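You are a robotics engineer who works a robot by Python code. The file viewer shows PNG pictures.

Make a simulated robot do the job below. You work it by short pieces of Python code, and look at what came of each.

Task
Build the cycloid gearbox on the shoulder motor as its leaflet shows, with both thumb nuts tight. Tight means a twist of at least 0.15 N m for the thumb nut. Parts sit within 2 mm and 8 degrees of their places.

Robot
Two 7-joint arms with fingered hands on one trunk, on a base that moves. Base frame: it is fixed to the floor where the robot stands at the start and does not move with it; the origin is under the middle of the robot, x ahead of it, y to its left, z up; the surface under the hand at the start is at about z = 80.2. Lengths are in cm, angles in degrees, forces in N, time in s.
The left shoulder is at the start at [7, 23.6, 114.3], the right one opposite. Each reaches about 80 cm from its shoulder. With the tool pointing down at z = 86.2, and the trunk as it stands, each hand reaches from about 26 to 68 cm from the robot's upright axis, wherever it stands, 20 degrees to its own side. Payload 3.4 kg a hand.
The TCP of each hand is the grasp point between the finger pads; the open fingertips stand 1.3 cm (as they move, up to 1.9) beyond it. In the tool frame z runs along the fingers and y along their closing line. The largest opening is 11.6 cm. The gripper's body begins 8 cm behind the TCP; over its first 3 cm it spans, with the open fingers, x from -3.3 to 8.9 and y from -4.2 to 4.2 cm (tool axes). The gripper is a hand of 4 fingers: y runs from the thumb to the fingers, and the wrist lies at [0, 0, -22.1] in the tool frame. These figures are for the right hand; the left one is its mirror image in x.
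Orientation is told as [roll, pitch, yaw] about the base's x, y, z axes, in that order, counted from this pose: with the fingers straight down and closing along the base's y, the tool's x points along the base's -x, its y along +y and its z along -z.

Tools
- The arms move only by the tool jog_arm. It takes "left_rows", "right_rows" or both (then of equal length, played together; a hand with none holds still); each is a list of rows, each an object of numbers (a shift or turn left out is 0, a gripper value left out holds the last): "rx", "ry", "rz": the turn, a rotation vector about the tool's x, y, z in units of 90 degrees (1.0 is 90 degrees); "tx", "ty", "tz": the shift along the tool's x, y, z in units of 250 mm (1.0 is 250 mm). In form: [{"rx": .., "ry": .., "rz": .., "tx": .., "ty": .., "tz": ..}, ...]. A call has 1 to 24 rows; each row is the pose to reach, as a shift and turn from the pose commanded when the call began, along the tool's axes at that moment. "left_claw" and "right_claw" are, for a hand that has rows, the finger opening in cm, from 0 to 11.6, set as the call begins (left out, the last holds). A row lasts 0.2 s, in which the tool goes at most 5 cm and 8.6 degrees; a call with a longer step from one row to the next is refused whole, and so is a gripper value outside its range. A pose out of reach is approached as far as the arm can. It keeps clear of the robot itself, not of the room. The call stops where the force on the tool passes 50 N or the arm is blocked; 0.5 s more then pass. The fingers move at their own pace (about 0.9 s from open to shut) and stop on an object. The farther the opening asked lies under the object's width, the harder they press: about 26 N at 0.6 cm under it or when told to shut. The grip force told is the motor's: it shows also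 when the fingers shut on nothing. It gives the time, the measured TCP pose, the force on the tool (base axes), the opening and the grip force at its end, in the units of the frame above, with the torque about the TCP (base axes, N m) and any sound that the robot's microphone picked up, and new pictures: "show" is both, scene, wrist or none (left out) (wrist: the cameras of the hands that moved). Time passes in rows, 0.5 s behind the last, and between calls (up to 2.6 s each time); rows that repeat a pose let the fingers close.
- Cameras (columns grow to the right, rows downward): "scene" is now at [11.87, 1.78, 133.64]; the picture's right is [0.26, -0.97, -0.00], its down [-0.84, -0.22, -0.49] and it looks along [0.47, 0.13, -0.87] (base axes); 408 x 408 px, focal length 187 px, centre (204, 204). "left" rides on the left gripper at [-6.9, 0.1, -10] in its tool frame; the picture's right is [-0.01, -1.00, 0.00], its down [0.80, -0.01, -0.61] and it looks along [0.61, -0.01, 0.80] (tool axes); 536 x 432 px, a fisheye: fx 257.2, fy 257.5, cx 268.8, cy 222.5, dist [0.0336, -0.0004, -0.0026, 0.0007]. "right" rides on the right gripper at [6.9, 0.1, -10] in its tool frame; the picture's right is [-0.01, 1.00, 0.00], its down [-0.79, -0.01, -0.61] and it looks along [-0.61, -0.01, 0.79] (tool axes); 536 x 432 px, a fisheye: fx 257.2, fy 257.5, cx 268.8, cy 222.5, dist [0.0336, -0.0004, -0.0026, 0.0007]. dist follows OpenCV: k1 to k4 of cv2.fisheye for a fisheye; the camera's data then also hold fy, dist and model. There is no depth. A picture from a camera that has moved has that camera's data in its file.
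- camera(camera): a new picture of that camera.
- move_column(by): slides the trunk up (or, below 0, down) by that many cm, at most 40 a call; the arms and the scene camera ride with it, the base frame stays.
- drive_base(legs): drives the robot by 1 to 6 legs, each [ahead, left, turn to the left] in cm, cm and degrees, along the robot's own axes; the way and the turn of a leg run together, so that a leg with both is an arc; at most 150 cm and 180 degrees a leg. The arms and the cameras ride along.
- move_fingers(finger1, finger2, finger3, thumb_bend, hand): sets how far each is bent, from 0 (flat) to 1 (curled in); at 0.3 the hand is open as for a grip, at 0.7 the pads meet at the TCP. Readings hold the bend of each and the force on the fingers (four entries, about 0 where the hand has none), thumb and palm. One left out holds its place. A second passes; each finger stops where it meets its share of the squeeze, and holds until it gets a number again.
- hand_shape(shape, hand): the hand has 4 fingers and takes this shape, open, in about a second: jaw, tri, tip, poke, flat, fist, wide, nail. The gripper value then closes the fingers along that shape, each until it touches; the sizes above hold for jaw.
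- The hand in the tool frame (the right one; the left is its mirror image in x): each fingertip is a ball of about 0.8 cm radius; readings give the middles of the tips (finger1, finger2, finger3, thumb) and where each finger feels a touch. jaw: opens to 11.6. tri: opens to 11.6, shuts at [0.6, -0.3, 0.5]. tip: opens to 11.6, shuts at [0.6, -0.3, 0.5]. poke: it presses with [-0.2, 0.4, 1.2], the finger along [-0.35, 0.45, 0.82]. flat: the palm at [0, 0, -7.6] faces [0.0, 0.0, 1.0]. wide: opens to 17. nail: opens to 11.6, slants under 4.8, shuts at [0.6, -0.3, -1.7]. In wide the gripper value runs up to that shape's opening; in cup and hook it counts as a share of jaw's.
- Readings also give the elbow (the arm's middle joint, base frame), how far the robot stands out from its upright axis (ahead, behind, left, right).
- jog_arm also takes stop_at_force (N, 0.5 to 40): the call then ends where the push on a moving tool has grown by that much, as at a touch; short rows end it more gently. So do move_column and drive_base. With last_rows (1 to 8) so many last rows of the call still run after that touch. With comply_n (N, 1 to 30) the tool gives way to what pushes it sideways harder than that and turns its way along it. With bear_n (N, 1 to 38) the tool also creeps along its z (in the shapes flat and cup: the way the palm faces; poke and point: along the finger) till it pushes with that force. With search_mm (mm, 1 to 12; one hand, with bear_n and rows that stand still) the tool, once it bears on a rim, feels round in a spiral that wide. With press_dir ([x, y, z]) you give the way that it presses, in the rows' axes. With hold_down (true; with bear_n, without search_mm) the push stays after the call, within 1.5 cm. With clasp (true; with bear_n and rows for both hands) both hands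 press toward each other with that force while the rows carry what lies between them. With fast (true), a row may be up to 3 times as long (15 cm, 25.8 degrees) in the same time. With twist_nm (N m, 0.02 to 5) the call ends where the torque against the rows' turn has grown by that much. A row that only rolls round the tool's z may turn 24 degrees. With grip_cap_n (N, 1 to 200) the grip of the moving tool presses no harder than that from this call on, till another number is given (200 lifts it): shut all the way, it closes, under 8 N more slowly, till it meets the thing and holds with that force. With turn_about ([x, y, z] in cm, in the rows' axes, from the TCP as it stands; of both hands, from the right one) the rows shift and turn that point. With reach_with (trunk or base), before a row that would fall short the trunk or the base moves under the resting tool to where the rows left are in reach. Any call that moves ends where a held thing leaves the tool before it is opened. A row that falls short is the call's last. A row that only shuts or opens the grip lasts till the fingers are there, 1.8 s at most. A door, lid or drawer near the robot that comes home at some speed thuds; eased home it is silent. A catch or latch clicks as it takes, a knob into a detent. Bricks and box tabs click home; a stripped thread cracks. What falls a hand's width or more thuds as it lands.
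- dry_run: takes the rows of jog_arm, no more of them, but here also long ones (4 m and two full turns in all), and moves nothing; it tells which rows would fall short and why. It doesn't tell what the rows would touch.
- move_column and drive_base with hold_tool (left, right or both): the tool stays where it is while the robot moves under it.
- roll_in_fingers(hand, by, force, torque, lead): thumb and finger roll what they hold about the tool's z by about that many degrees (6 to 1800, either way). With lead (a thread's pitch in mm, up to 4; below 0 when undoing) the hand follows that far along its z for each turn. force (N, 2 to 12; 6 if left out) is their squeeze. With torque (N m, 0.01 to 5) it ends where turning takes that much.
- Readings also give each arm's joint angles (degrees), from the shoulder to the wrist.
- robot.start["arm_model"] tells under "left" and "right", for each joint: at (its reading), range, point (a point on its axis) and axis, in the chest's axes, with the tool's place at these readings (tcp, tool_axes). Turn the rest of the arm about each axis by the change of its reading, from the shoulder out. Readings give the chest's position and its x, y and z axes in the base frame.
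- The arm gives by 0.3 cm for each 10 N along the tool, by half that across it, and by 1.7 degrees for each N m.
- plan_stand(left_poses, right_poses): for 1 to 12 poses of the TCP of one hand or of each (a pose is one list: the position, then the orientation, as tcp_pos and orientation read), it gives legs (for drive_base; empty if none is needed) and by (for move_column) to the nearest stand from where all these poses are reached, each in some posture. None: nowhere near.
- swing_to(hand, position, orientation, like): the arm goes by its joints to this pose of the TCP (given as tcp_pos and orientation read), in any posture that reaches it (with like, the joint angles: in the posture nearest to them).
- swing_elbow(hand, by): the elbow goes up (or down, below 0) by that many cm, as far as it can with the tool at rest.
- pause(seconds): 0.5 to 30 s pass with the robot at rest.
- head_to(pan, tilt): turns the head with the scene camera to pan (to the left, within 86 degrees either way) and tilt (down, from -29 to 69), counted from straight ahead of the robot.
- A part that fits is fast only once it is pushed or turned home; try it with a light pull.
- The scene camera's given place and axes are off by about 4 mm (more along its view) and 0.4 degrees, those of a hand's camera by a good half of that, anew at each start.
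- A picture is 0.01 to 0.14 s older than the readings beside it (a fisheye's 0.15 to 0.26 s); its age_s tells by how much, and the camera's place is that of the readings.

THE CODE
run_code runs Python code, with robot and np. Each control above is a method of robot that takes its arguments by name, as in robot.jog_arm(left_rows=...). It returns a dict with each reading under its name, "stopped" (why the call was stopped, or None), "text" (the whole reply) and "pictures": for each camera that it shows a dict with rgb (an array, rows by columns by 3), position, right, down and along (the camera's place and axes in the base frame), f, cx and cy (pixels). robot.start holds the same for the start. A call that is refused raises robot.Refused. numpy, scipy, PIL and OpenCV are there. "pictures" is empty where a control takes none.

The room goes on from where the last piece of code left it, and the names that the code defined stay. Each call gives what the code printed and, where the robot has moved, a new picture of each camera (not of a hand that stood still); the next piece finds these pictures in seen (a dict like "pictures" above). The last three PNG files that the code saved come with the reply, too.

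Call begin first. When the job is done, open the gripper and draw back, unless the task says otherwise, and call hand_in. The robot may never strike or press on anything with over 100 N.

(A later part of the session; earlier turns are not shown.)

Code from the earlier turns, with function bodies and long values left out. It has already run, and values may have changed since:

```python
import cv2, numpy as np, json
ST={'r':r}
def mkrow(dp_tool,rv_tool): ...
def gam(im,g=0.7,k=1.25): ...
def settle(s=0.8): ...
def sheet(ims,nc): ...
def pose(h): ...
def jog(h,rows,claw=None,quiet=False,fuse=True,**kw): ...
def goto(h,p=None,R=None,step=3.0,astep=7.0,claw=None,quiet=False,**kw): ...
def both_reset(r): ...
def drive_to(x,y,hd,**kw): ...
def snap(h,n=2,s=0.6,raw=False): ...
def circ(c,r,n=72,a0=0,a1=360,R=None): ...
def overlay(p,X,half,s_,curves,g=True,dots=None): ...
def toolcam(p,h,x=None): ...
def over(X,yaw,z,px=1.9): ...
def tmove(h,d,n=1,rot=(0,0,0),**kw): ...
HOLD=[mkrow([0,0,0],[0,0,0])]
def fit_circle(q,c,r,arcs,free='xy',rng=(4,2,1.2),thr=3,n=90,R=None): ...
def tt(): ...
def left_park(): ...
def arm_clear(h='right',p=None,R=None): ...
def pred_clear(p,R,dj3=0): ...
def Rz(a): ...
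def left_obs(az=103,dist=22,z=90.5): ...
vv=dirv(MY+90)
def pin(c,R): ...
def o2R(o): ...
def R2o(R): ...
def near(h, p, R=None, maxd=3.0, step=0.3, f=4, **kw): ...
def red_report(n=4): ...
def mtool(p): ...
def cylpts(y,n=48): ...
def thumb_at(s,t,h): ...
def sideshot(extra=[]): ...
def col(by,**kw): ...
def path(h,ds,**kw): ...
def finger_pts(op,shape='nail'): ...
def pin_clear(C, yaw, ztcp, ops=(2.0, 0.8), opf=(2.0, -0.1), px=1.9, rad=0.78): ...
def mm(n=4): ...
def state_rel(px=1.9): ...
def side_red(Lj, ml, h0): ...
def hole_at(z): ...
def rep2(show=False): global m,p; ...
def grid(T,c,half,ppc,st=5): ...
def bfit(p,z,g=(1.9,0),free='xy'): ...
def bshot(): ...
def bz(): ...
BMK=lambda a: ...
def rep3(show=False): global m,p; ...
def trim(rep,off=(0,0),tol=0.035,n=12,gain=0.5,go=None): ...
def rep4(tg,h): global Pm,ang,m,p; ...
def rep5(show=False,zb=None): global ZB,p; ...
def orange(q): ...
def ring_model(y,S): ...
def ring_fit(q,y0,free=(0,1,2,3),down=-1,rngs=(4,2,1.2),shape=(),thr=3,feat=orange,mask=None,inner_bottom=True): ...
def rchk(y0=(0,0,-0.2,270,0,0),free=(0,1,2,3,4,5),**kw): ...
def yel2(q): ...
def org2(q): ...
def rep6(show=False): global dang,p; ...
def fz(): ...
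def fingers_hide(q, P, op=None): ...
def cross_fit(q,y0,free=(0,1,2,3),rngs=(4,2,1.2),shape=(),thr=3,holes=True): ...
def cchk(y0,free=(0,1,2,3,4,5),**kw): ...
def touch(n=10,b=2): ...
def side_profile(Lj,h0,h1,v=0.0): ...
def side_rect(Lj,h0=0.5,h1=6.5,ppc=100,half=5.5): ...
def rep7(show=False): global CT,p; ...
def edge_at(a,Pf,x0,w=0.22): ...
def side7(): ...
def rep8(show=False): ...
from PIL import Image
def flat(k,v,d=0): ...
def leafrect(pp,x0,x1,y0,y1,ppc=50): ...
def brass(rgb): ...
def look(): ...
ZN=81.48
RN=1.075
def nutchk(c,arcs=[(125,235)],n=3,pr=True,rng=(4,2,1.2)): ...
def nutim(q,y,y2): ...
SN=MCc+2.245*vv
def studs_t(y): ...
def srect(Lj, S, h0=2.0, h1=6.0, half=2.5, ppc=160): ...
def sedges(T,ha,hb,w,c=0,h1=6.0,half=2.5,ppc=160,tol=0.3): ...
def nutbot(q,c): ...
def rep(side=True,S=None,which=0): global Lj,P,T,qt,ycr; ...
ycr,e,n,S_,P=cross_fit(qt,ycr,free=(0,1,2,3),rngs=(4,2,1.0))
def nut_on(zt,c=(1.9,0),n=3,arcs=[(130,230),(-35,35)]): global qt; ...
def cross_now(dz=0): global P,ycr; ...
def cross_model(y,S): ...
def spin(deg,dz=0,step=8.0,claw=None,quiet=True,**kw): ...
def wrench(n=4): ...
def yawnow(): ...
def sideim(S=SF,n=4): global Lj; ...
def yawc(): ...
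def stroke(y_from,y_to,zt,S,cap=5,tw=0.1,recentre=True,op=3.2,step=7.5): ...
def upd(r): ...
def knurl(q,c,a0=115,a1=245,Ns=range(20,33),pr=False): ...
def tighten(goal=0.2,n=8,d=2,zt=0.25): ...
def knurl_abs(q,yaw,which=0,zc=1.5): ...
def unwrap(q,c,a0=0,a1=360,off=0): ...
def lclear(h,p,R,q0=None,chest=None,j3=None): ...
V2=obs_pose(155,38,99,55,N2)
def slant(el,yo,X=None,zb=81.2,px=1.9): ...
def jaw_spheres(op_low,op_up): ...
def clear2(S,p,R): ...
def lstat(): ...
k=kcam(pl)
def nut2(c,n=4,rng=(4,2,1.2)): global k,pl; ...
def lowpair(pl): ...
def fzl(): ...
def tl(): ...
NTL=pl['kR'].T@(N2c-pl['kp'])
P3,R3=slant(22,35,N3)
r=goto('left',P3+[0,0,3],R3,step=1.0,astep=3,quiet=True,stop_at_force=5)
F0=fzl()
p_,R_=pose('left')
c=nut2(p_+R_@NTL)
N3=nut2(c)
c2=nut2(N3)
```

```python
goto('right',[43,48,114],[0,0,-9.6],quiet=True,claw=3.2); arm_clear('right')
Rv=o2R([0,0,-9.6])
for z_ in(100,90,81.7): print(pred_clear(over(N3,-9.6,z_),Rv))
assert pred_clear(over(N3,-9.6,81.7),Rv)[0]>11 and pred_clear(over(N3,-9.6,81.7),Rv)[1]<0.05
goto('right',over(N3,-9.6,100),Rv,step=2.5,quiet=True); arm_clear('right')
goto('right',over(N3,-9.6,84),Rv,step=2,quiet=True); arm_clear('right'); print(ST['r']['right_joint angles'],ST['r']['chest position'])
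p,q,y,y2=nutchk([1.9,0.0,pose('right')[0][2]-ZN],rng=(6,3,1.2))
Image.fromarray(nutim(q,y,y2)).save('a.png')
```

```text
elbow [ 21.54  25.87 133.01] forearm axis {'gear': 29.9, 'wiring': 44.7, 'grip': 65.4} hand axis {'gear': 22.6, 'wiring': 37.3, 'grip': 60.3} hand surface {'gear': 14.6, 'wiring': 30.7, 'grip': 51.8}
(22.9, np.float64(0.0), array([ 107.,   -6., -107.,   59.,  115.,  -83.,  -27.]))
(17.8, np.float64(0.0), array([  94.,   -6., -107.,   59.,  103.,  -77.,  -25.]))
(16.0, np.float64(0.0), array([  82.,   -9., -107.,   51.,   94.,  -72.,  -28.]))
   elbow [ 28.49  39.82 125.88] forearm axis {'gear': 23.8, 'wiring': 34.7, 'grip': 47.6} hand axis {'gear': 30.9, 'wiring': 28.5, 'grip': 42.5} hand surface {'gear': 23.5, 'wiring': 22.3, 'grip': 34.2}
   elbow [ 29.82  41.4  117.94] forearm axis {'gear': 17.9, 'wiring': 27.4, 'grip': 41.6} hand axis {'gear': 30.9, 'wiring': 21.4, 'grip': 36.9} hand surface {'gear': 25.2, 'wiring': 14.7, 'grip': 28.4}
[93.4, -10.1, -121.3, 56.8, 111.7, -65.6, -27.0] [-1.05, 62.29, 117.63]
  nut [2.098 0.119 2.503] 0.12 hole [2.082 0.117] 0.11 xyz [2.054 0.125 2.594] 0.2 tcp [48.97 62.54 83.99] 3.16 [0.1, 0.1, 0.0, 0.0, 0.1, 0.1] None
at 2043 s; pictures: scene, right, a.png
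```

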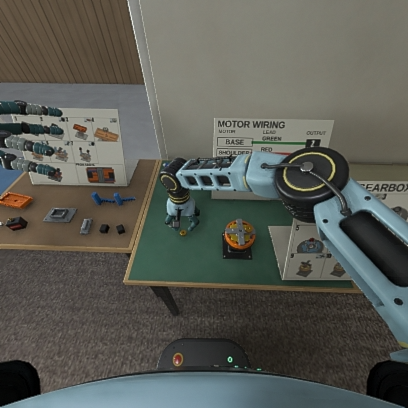

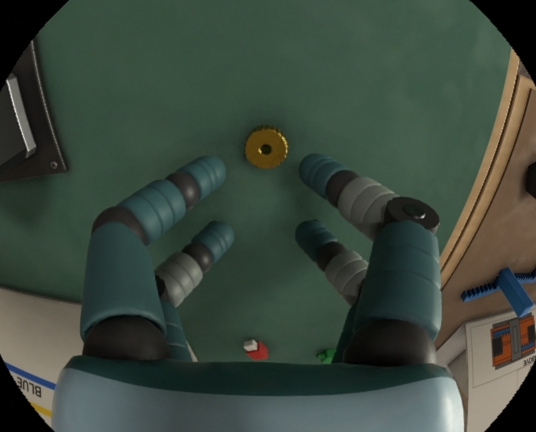

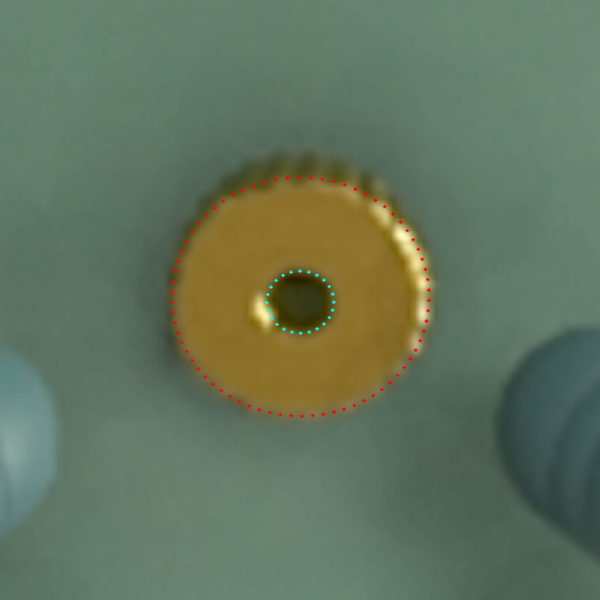

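```python
tmove('right',[y2[0]-1.9,y2[1],0],quiet=True)
col(82.1-pose('right')[0][2])
for i in range(3):
    p,q,y,y2=nutchk([1.9,0.0,pose('right')[0][2]-ZN])
    if np.hypot(y2[0]-1.9,y2[1])<0.07: break
    assert np.hypot(y2[0]-1.9,y2[1])<0.35
    tmove('right',[0.7*(y2[0]-1.9),0.7*y2[1],0],quiet=True)
F0=fz()
for d in(pose('right')[0][2]-81.75,0.1,0.1,0.1,0.1):
    col(-d); F=fz(); print(d,F,ST['r']['right_finger forces'],pose('right')[0])
    if F[2]-F0[2]>0.8 or max(ST['r']['right_finger forces'])>0.5: break
col(0.2); print(fz())
p,q,y,y2=nutchk([1.9,0.0,pose('right')[0][2]-ZN]); ims=[nutim(q,y,y2)]
assert np.hypot(y2[0]-1.9,y2[1])<0.2
r=jog('right',HOLD*10,claw=0,grip_cap_n=6,quiet=True); tt()
p,q,y,y2=nutchk(y[:3]); ims.append(nutim(q,y,y2))
col(0.5); settle(2); p,q,y,y2=nutchk(y[:3]); ims.append(nutim(q,y,y2))
Image.fromarray(sheet(ims,3)).save('a.png')
```

```text
nut [ 1.836 -0.086  0.658] 0.19 hole [ 1.819 -0.098] 0.19 xyz [ 1.816 -0.084  0.693] 0.2 tcp [48.77 62.8  82.22] 3.16 [0.1, 0.0, 0.1, 0.1, 0.1, 0.0] None
  nut [1.881 0.01  0.661] 0.1 hole [1.859 0.024] 0.21 xyz [1.828 0.012 0.752] 0.2 tcp [48.69 62.6  82.15] 3.16 [0.1, 0.1, 0.1, 0.0, 0.0, 0.0] None
0.39082681477337644 [0.2  0.27 0.16] [0.1, 0.0, 0.0, 0.1, 0.1, 0.0] [48.788 62.615 81.782]
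0.1 [-0.05  0.31 -0.15] [0.0, 0.0, 0.0, 0.0, 0.1, 0.0] [48.779 62.625 81.688]
0.1 [-0.33 -0.06  0.16] [0.1, 0.0, 0.0, 0.1, 0.0, 0.0] [48.779 62.637 81.597]
0.1 [0.61 0.05 2.23] [0.0, 0.2, 0.0, 0.1, 1.7, 0.0] [48.789 62.623 81.5  ]
[-0.02 -0.05  0.25]
  nut [ 1.833 -0.016  0.227] 0.11 hole [ 1.819 -0.005] 0.21 xyz [ 1.816 -0.008  0.253] 0.2 tcp [48.78 62.61 81.79] 3.21 [0.0, 0.0, 0.0, 0.0, 0.1, 0.0] None
   2058.2 [5.8, 0.0, 0.0, 0.0, 5.8, 0.0] [[1.86, 1.22, 0.46], None, None, [1.92, -0.99, 0.39]] 1.14
  nut [1.819 0.064 0.227] 0.2 hole [1.805 0.081] 0.2 xyz [1.811 0.067 0.243] 0.2 tcp [48.78 62.61 81.78] 1.14 [5.9, 0.0, 0.0, 0.0, 5.8, 0.0] [[1.92, 1.21, 0.41], None, None, [1.93, -1.01, 0.4]]
  nut [1.818 0.065 0.227] 0.2 hole [1.805 0.082] 0.2 xyz [1.811 0.069 0.239] 0.19 tcp [48.79 62.64 82.11] 1.14 [5.8, 0.2, 0.1, 0.1, 5.8, 0.1] [[1.88, 1.23, 0.44], None, None, [1.91, -0.98, 0.43]]
at 2062 s; pictures: scene, right, left, a.png
```

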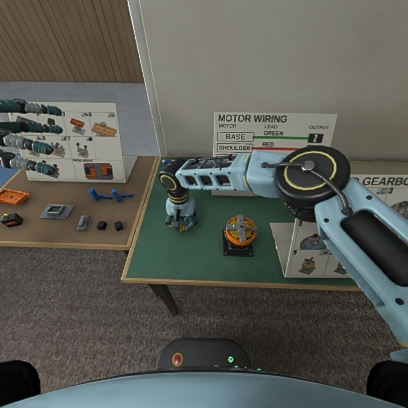

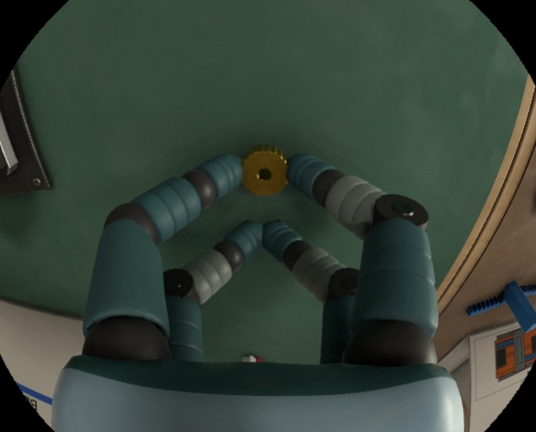

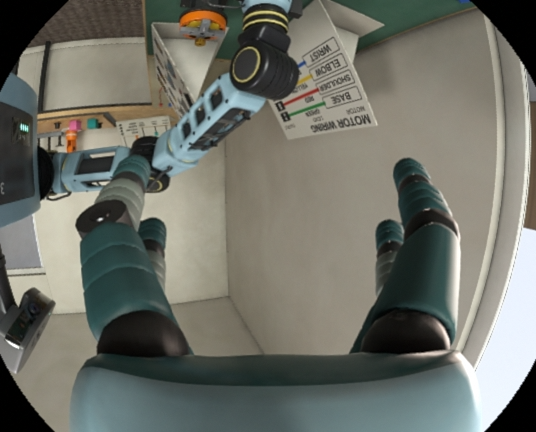

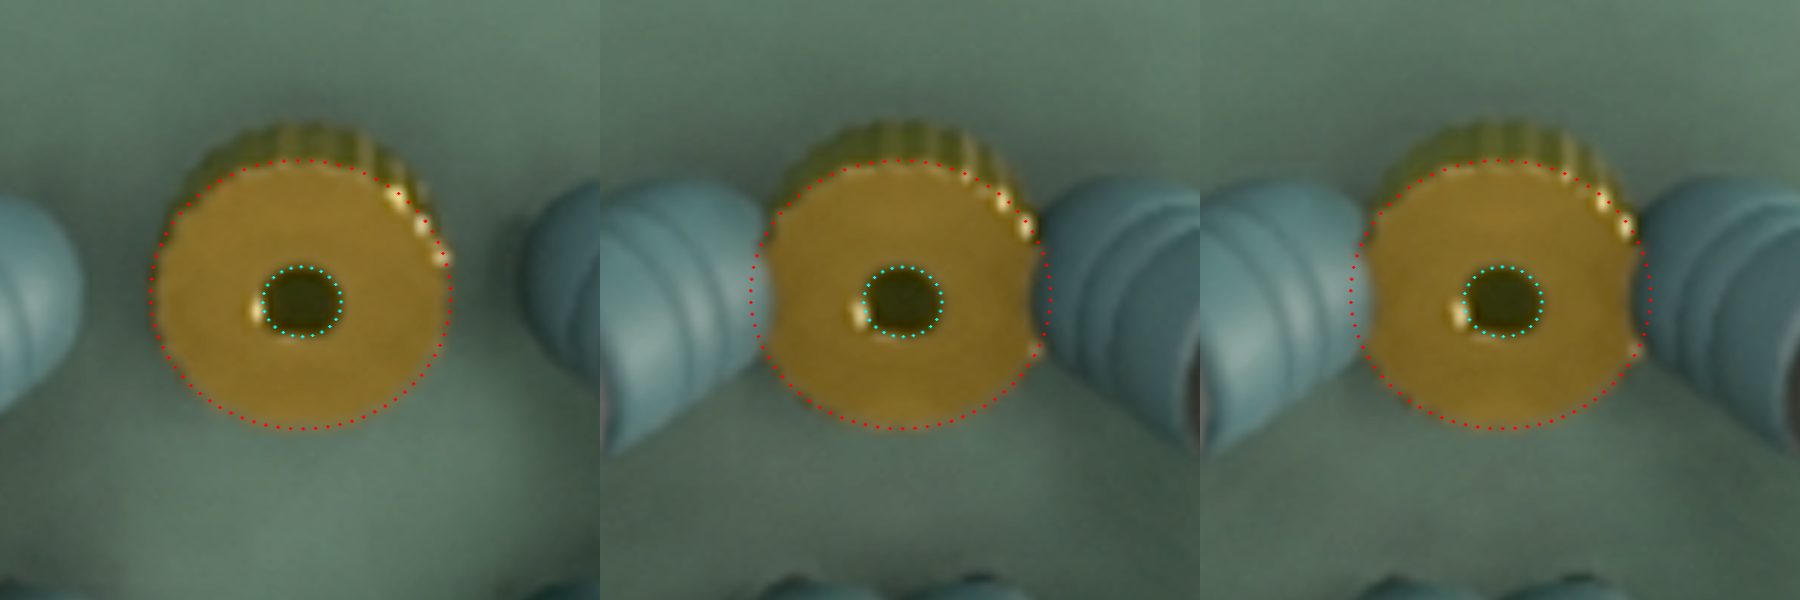

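```python
col(1.0)
p0=pose('right')[0]
goto('right',[p0[0],p0[1],94.6],Rv,step=0.9,quiet=True); tt()
goto('right',over(SN,-9.6,94.6,1.81)-0.07*vv,Rv,step=0.9,quiet=True); tt(); arm_clear('right'); print(ST['r']['chest position'])
left_obs(az=80.4,dist=24.5,z=94.5)
p,q,y,y2=nutchk([1.81,0.07,0.23])
qt=q; ycr=np.array([1.81,0.07-2.245,4.65,0,0,0.]); print(cross_now(),studs_t(ycr)[1])
sf,sn=studs_t(ycr)
Image.fromarray(overlay(qt,ycr[:3],95,5,[P,circ(sn,0.25,12),circ(sn-[0,0,0.75],0.25,12)])).save('b.png')
Lj=snap('left',6); T,_=srect(Lj,SN,h0=2,h1=8,half=2.5,ppc=130); Image.fromarray(gam(T)).save('a.png')
```

```text
2066.5 [5.6, 0.0, 0.0, 0.1, 5.7, 0.0] [[1.88, 1.09, 0.44], None, None, [1.88, -1.0, 0.51]] 0.96
   2070.8 [6.0, 0.0, 0.1, 0.1, 6.1, 0.0] [[1.93, 1.2, 0.43], None, None, [1.86, -0.92, 0.34]] 1.04
   elbow [ 24.2   24.44 126.7 ] forearm axis {'gear': 16.1, 'wiring': 34.8, 'grip': 59.2} hand axis {'gear': 14.9, 'wiring': 28.3, 'grip': 54.9} hand surface {'gear': 7.7, 'wiring': 21.7, 'grip': 46.3}
[-0.96, 62.15, 116.68]
  nut [1.864 0.051 0.23 ] 0.24 hole [1.848 0.072] 0.24 xyz [1.626 0.039 0.618] 0.26 tcp [42.09 47.31 94.56] 0.87 [5.9, 0.0, 0.0, 0.0, 5.9, 0.1] [[1.87, 1.17, 0.48], None, None, [1.94, -0.96, 0.53]]
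(array([ 1.763, -2.123,  4.596,  0.095,  0.   ,  0.   ]), np.float64(0.24763597797913642)) [1.759 0.122 4.596]
at 2077 s; pictures: scene, right, left, b.png, a.png
```

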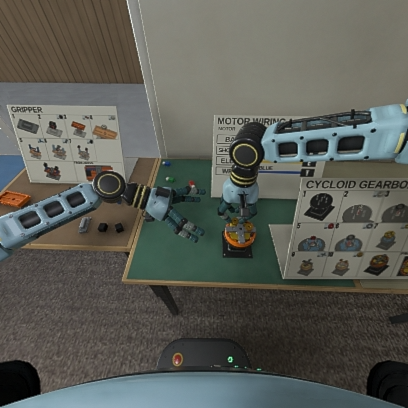

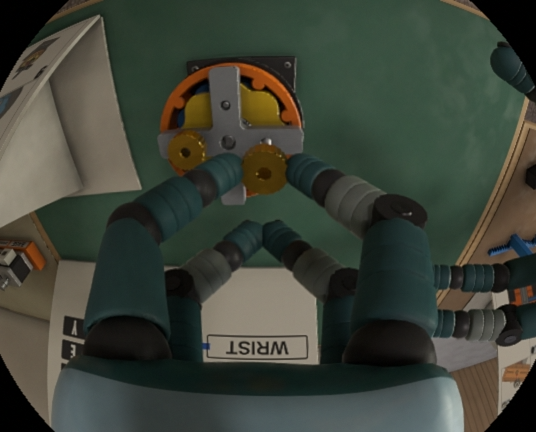

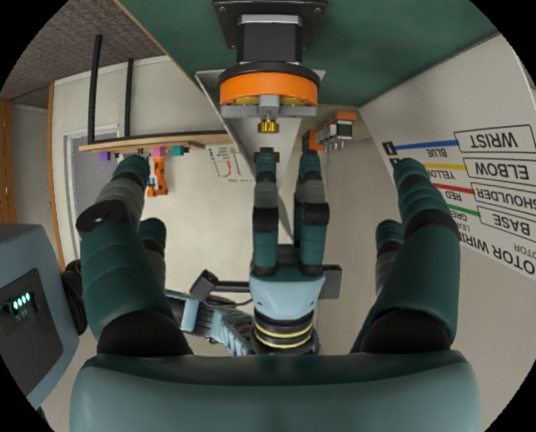

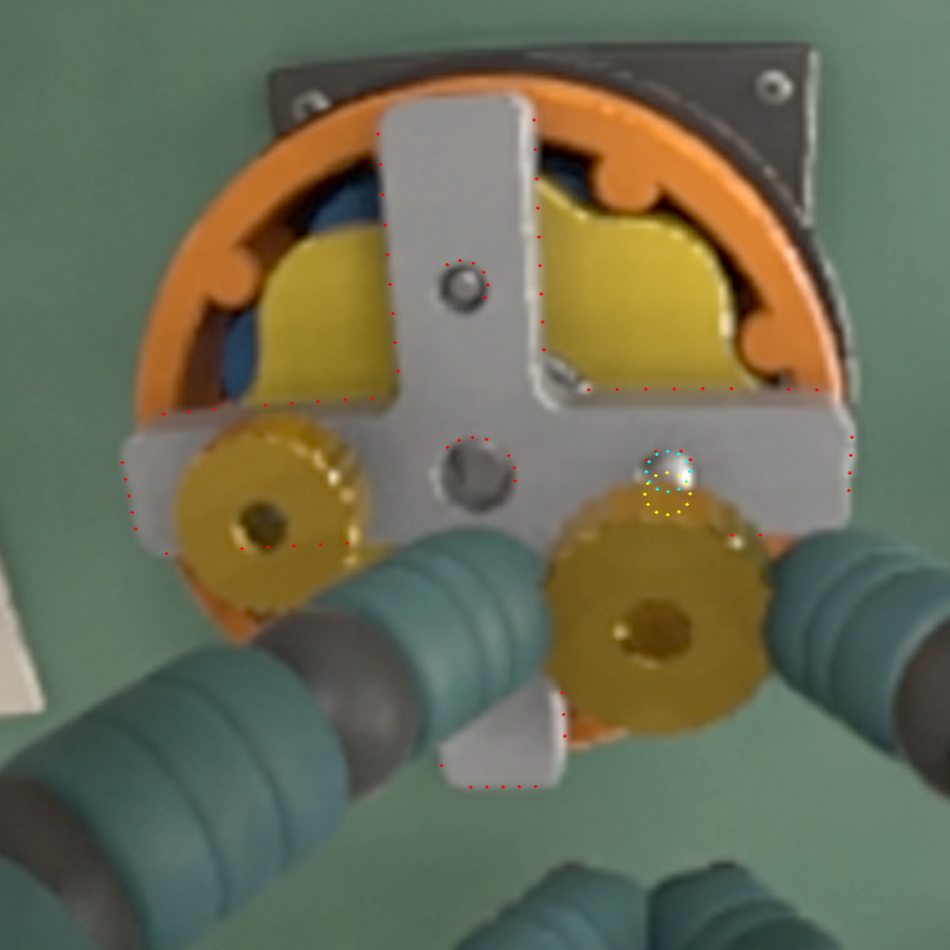

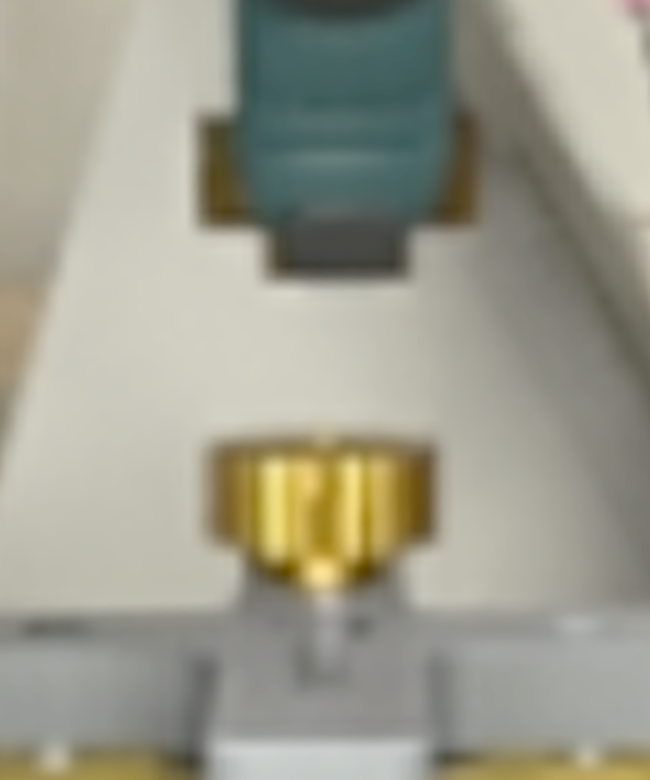

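```python
col(-2.0); ycr[2]-=2.0
def rep2(side=False):
    global ycr,Lj,T,qt,P
    p=snap('right',3); qt=toolcam(p,'right')
    ycr,e,n,S_,P=cross_fit(qt,ycr,free=(0,1,2,3),rngs=(3,1.5,1.0)); st=studs_t(ycr)[1]
    nb=nutbot(qt,[1.83,0.07,1.08])[0]; hh=fit_circle(qt,[1.83,0.07,0.23],0.28,[(0,360)],free='xy',rng=(2,1.2))[0]
    s='stud %s nutb %s hole %s e %.2f ff %s'%(st,nb[:2],hh[:2],e,ST['r']['right_finger forces'])
    if side:
        Lj=snap('left',4); T,_=srect(Lj,SN)
    print(s); return st-np.r_[(nb[:2]+hh[:2])/2,0]
g=rep2(True); print(g)
print('nut2',sedges(T,4.5,4.9,1.08,c=0.05,tol=0.25),'nut1',sedges(T,3.45,3.75,0.9,c=0,tol=0.2))
Image.fromarray(gam(T)).save('a.png')
Image.fromarray(overlay(qt,ycr[:3],100,5,[P])).save('b.png')
```

```text
stud [1.774 0.127 2.646] nutb [1.821 0.063] hole [1.845 0.073] e 0.12 ff [6.0, 0.0, 0.0, 0.0, 5.9, 0.1]
[-0.059  0.059  2.646]
nut2 (np.float64(-0.012), np.float64(1.072)) nut1 (np.float64(-0.091), np.float64(0.881))
at 2079 s; pictures: scene, right, left, a.png, b.png
```

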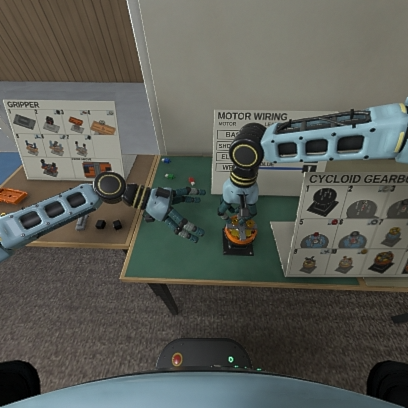

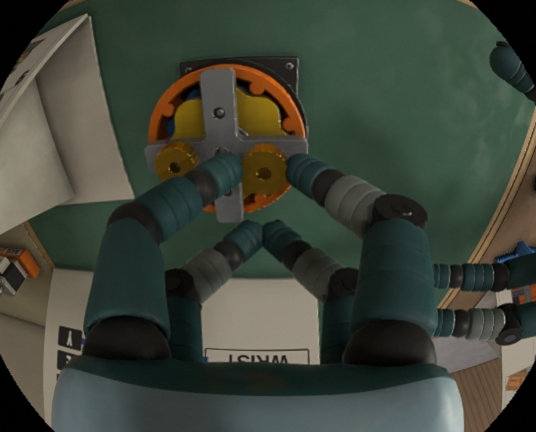

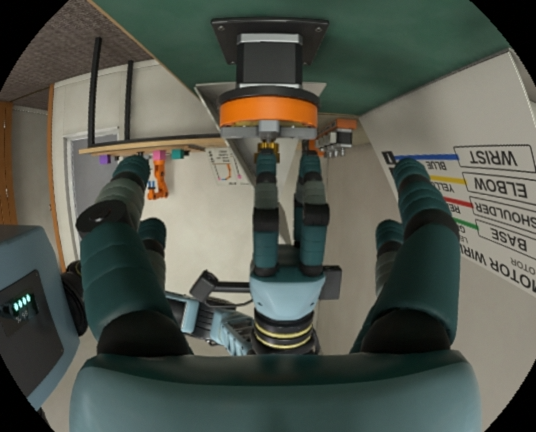

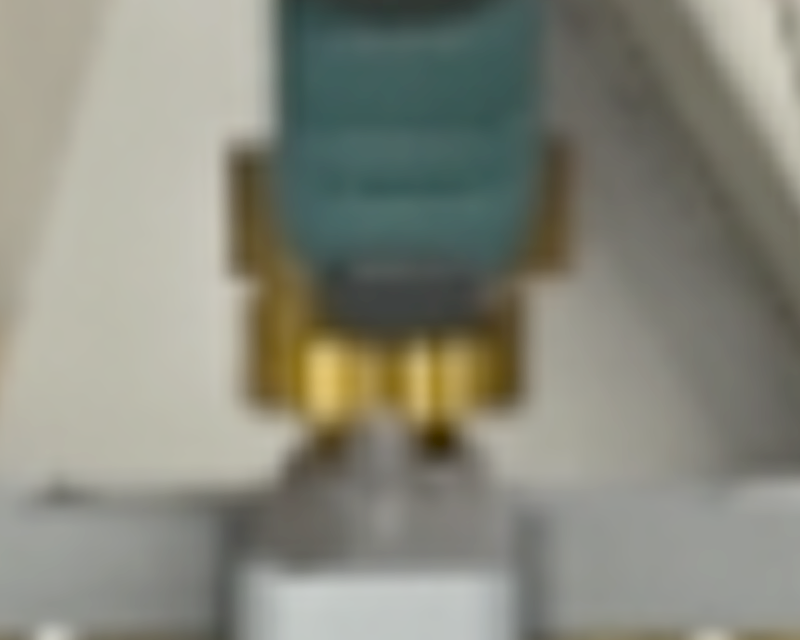

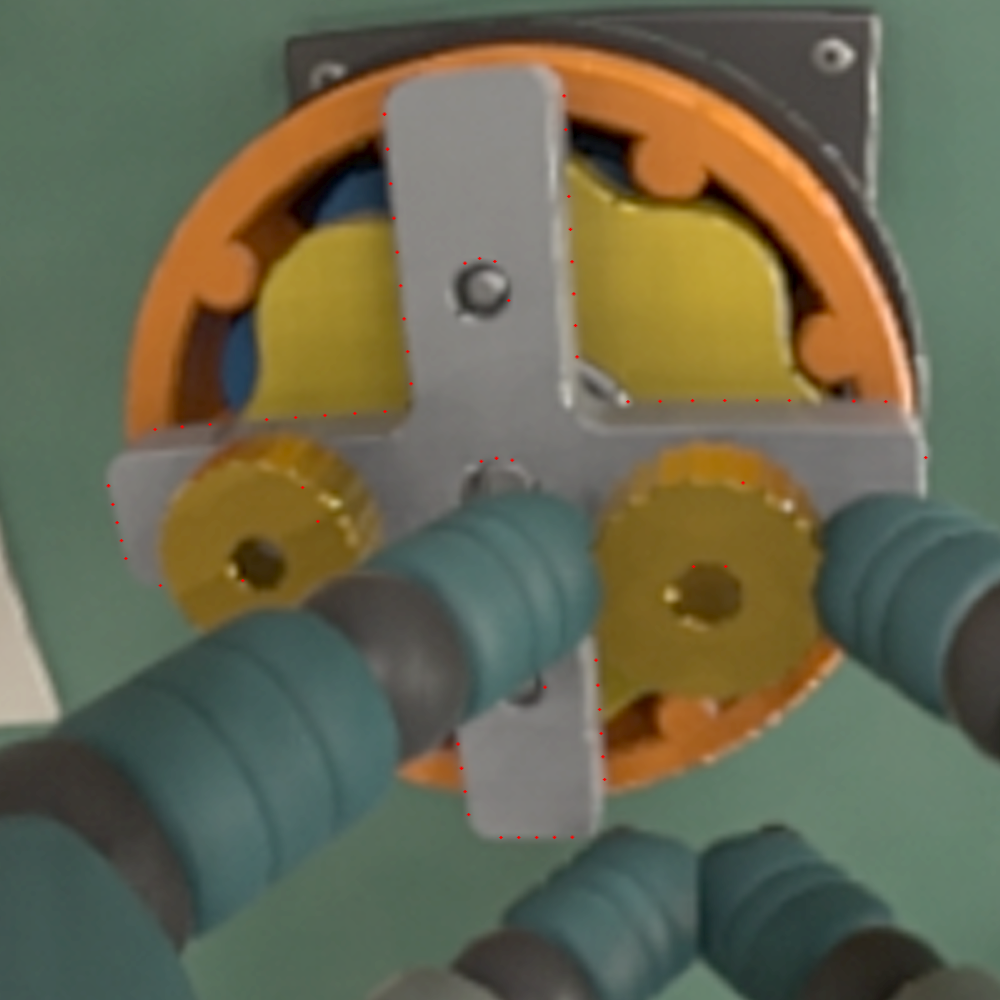

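```python
go,ok=trim(rep2,off=(-0.01,0),tol=0.04,go=g); print(go,ok)
assert ok or np.hypot(*go[:2])<0.06
ims=[]; F0=fz()
for d in(0.35,0.15,0.12,0.12,0.1,0.1):
    r=col(-d); F=fz(); g=rep2(True); print(d,F,g,ST['r'].get('right_touch')); ims.append(cv2.resize(gam(T),None,fx=0.6,fy=0.6))
    if F[2]-F0[2]>1.2 or r['stopped'] or np.hypot(*g[:2])>0.13: break
Image.fromarray(sheet(ims,3)).save('a.png')
```

```text
stud [1.782 0.09  2.558] nutb [1.82  0.059] hole [1.844 0.073] e 0.22 ff [5.9, 0.0, 0.1, 0.0, 5.9, 0.1]
stud [1.782 0.037 2.642] nutb [1.817 0.067] hole [1.845 0.074] e 0.20 ff [5.9, 0.1, 0.1, 0.1, 5.9, 0.0]
stud [1.784 0.04  2.635] nutb [1.822 0.054] hole [1.844 0.074] e 0.21 ff [6.1, 0.0, 0.0, 0.0, 6.1, 0.0]
stud [1.781 0.038 2.636] nutb [1.815 0.11 ] hole [1.835 0.138] e 0.19 ff [6.0, 0.1, 0.0, 0.0, 6.1, 0.0]
stud [1.894 0.16  2.612] nutb [1.809 0.117] hole [1.834 0.135] e 0.18 ff [6.1, 0.0, 0.1, 0.1, 6.1, 0.0]
stud [1.803 0.119 2.638] nutb [1.814 0.114] hole [1.834 0.135] e 0.22 ff [6.1, 0.0, 0.1, 0.1, 6.1, 0.0]
[-0.021 -0.005  2.638] True
stud [1.82  0.117 2.287] nutb [1.812 0.116] hole [1.831 0.128] e 0.23 ff [6.1, 0.1, 0.1, 0.1, 6.1, 0.0]
0.35 [ 0.25  0.11 -0.27] [-0.002 -0.005  2.287] [[1.92, 1.17, 0.5], None, None, [1.91, -0.99, 0.41]]
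stud [1.838 0.171 2.123] nutb [1.8   0.055] hole [1.817 0.082] e 0.17 ff [5.4, 0.1, 0.1, 0.1, 5.5, 0.1]
0.15 [-0.36  0.3  -0.64] [0.03  0.103 2.123] [[1.9, 1.23, 0.34], None, None, [1.87, -0.99, 0.34]]
stud [1.848 0.129 2.06 ] nutb [1.804 0.053] hole [1.818 0.08 ] e 0.18 ff [5.5, 0.0, 0.1, 0.1, 5.5, 0.0]
0.12 [-0.01 -0.2  -0.16] [0.037 0.062 2.06 ] [[1.84, 1.2, 0.39], None, None, [1.91, -1.01, 0.43]]
stud [1.851 0.083 1.907] nutb [1.798 0.048] hole [1.82  0.076] e 0.16 ff [5.5, 0.0, 0.1, 0.0, 5.6, 0.0]
0.12 [-0.12 -0.17 -0.57] [0.042 0.021 1.907] [[1.92, 1.14, 0.46], None, None, [1.86, -1.01, 0.41]]
stud [1.87  0.127 1.831] nutb [1.782 0.062] hole [1.825 0.055] e 0.21 ff [5.8, 0.0, 0.0, 0.1, 5.4, 0.0]
0.1 [ 0.02  0.57 -0.29] [0.066 0.069 1.831] [[1.87, 1.15, 0.42], None, None, [1.95, -1.04, 0.4]]
stud [1.879 0.078 1.697] nutb [1.785 0.059] hole [1.805 0.073] e 0.16 ff [5.6, 0.1, 0.0, 0.0, 5.7, 0.0]
0.1 [ 0.68 -0.05  0.41] [0.084 0.012 1.697] [[1.95, 1.08, 0.43], None, None, [1.92, -0.98, 0.47]]
at 2102 s; pictures: scene, right, left, a.png
```

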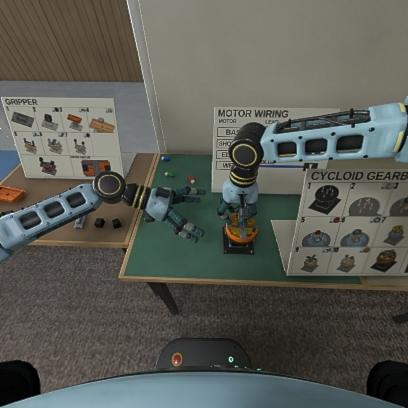

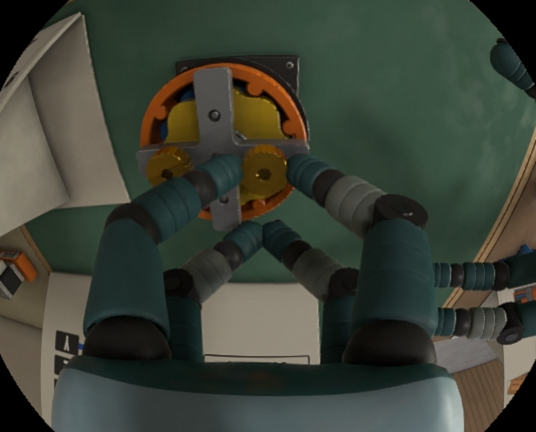

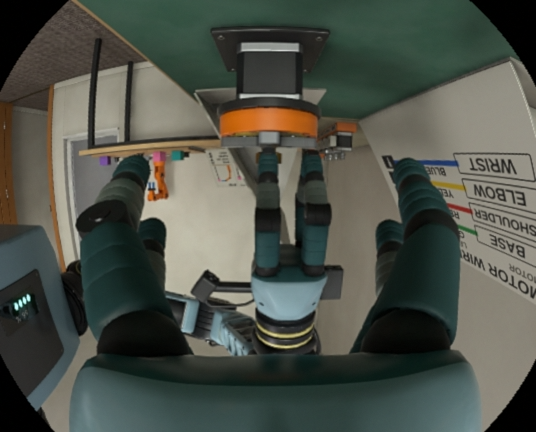

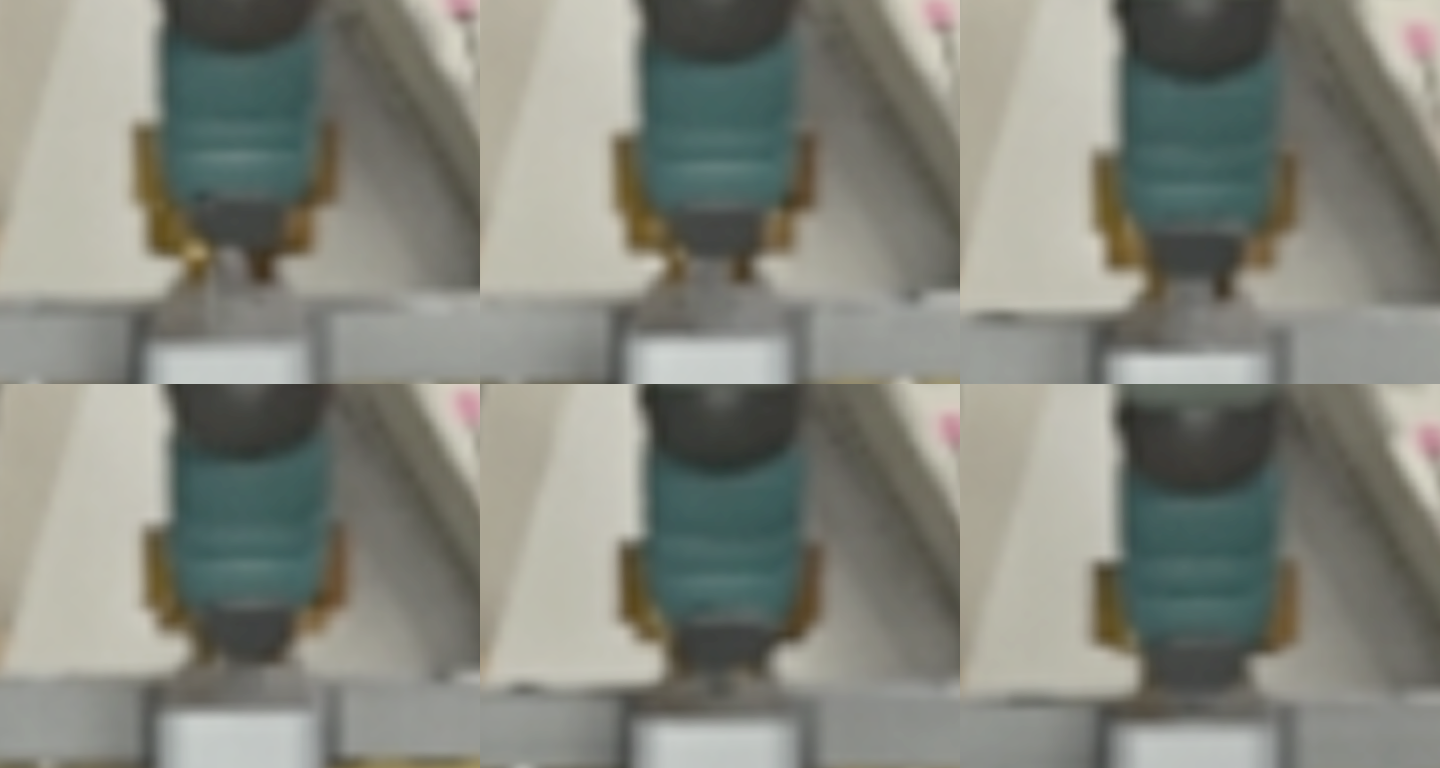

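```python
r=col(-0.07); print(fz(),ST['r'].get('right_touch'))
PV=[1.87,0.05,0.45]
r=spin(22,0.0,step=4,twist_nm=0.1,quiet=False); print(wrench(2))
jog('right',HOLD*5,claw=2.7,quiet=True); print(fz(),ST['r']['right_finger forces'],ST['r']['right_tcp_pos'])
col(0.6)
r=spin(-(80.4-yawc()),step=8,stop_at_force=4); print(r['stopped'],r['right_joint angles']); arm_clear('right')
p,y,y2=nut_on(0.75); print(y,y2)
ycr=np.array([y2[0]+2.245,y2[1],2.25,90,0,0.]); print(cross_now(),studs_t(ycr))
Image.fromarray(overlay(qt,ycr[:3],100,5,[P,circ(y2,RN)])).save('b.png')
Image.fromarray(sideim(SN)).save('a.png')
```

```text
[2.36 0.56 1.21] [[1.89, 1.23, 0.39], None, None, [1.82, -1.01, 0.46]]
t=2104.6 stop=None pos=[41.88, 46.65, 91.6] ori=[0.2, 0.0, -31.6] F=[1.4, 1.8, 4.3] T=[0.06, 0.02, 0.02] w=1.12 gf=5.7
    right_touch : [[1.85, 1.13, 0.38], None, None, [1.9, -1.01, 0.47]]
    stops so far : 1, the hardest at 51 N
(array([0.81 , 0.365, 3.635]), array([ 0.045,  0.045, -0.015]), np.float64(-0.0009712200906403842))
[0.11 0.16 0.  ] [0.1, 0.0, 0.1, 0.0, 0.1, 0.1] [41.88, 46.65, 91.6]
None [109.5, 27.6, -111.0, 104.7, 104.2, -74.8, -105.8]
   elbow [ 24.99  24.31 121.81] forearm axis {'gear': 14.8, 'wiring': 35.2, 'grip': 58.0} hand axis {'gear': 16.9, 'wiring': 28.7, 'grip': 53.6} hand surface {'gear': 7.9, 'wiring': 20.2, 'grip': 46.1}
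[ 1.923 -0.035  0.75 ] [ 1.908 -0.032  0.75 ]
(array([ 4.172, -0.054,  2.235, 89.781,  0.   ,  0.   ]), np.float64(0.26791440557063867)) (array([ 6.417, -0.062,  2.235]), array([ 1.927, -0.045,  2.235]))
at 2114 s; pictures: scene, right, left, b.png, a.png
```

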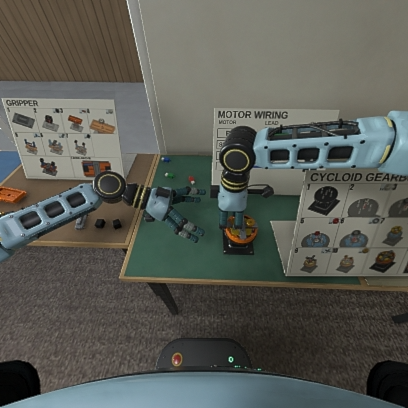

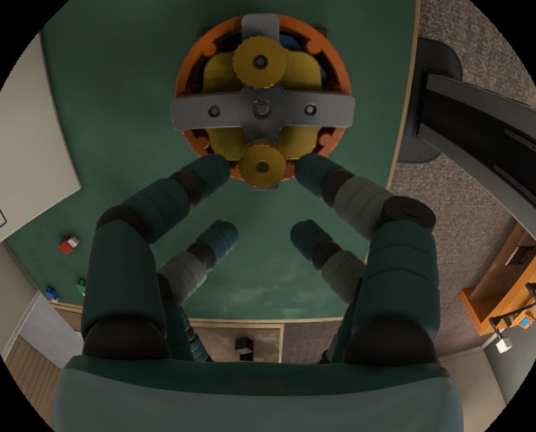

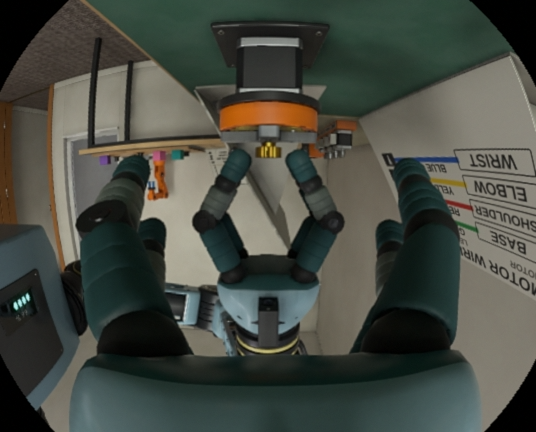

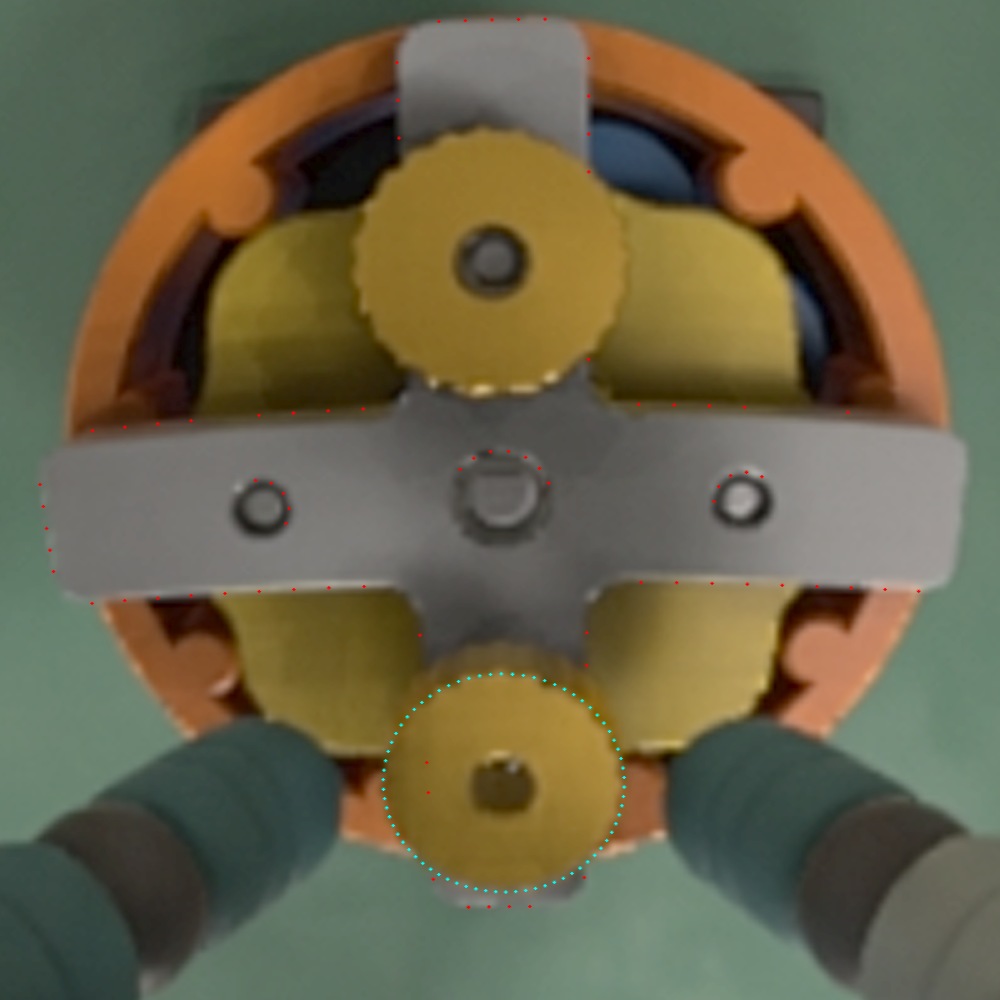

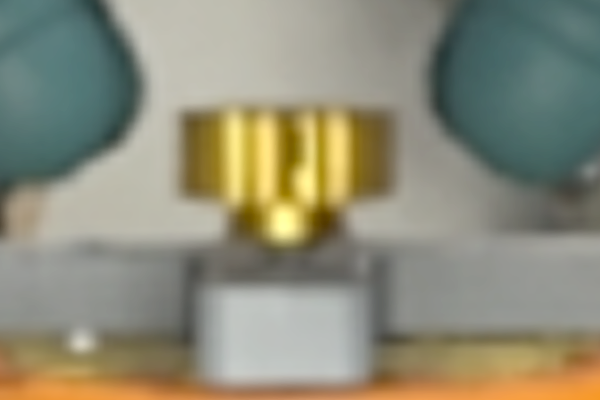

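```python
PV=[1.9,0,0.45]
def yawc():
    a=yawnow(); return a-360 if a>140 else a
def back_to(y_from,lift=0.6,up=True):
    deg=-(y_from-yawc()); n=max(1,int(np.ceil(abs(deg)/8)))
    rows=[mkrow(np.array([0,0,-lift*w]),np.zeros(3)) for w in(0.5,1)] if up else []
    z0=-lift if up else 0
    rows+=[mkrow(np.array([0,0,z0]),np.radians([0,0,deg*(i+1)/n])) for i in range(n)]
    rows+=[mkrow(np.array([0,0,z0+lift*w]),np.radians([0,0,deg])) for w in(0.4,0.8,1)]
    r=jog('right',rows,turn_about=PV,quiet=True,stop_at_force=4)
    if r['stopped'] or r['short']: raise RuntimeError('return stopped %s'%r['stopped'])
def stroke2(y_from,y_to,zt,cap=8,tw=0.12,first=False):
    if first: back_to(y_from,0.66,up=False)
    else:
        jog('right',HOLD*4,claw=2.7,quiet=True); back_to(y_from)
    p,y,y2=nut_on(zt,n=3); d=y2[:2]-[PV[0],0]
    if np.hypot(*(y-y2)[:2])>0.2 or np.hypot(*d)>0.3: raise RuntimeError('nut fit %s %s'%(y,y2))
    if np.hypot(*d)>0.1: tmove('right',[0.7*d[0],0.7*d[1],0],quiet=True)
    im=sideim(SN,3)
    jog('right',HOLD*6,claw=0,grip_cap_n=cap,quiet=True); a0=yawc(); f0=ST['r']['right_finger forces']
    r=spin(a0-y_to,step=7,twist_nm=tw)
    print('off',np.round(d,2),'turned %.0f'%(a0-yawc()),'stop',r['stopped'],'z',r['right_tcp_pos'][2],f0,r['right_finger forces'],r.get('right_touch'),r['right_wrist_force'],r['right_torque'],'elbow z',r['right_elbow'][2])
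    return r,im
ims=[]
for i in range(4):
    r,im=stroke2(105,-28,0.08+0.03*i,first=(i==0)); ims.append(im)
    if r['stopped']: break
print(wrench(2)); arm_clear('right')
Image.fromarray(sheet(ims,2)).save('a.png')
```

```text
off [ 0.01 -0.09] turned 133 stop None z 91.47 [5.8, 0.1, 0.1, 0.1, 6.7, 0.1] [5.0, 0.0, 0.0, 0.0, 5.4, 0.0] [[1.89, 1.01, 0.4], None, None, [1.74, -1.11, 0.37]] [-1.6, 0.7, 0.1] [-0.02, -0.02, 0.02] elbow z 124.46
off [-0.   -0.12] turned 133 stop None z 91.49 [7.6, 0.1, 0.0, 0.0, 6.7, 0.1] [7.2, 0.0, 0.0, 0.1, 5.4, 0.0] [[1.91, 0.92, 0.48], None, None, [1.8, -1.24, 0.47]] [0.1, 1.7, 0.3] [-0.03, -0.01, -0.03] elbow z 124.25
off [-0.04  0.07] turned 133 stop None z 91.45 [6.8, 0.0, 0.0, 0.0, 6.7, 0.1] [6.9, 0.1, 0.0, 0.0, 7.4, 0.1] [[1.9, 1.16, 0.38], None, None, [2.04, -1.07, 0.36]] [-3.3, 0.4, -0.9] [-0.05, 0.01, 0.05] elbow z 123.36
off [-0.14 -0.04] turned 132 stop None z 91.52 [7.1, 0.1, 0.1, 0.0, 6.7, 0.1] [6.3, 0.1, 0.1, 0.0, 8.5, 0.0] [[1.8, 1.02, 0.36], None, None, [1.96, -1.03, 0.43]] [-1.7, -1.3, 0.4] [-0.01, -0.03, 0.05] elbow z 123.35
(array([-1.425, -1.345, -0.365]), array([-0.025, -0.02 ,  0.05 ]), np.float64(0.014734986689861215))
   elbow [ 24.37  23.77 123.38] forearm axis {'gear': 13.4, 'wiring': 33.1, 'grip': 58.4} hand axis {'gear': 14.4, 'wiring': 26.6, 'grip': 54.2} hand surface {'gear': 7.8, 'wiring': 20.0, 'grip': 45.5}
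at 2166 s; pictures: scene, right, a.png
```

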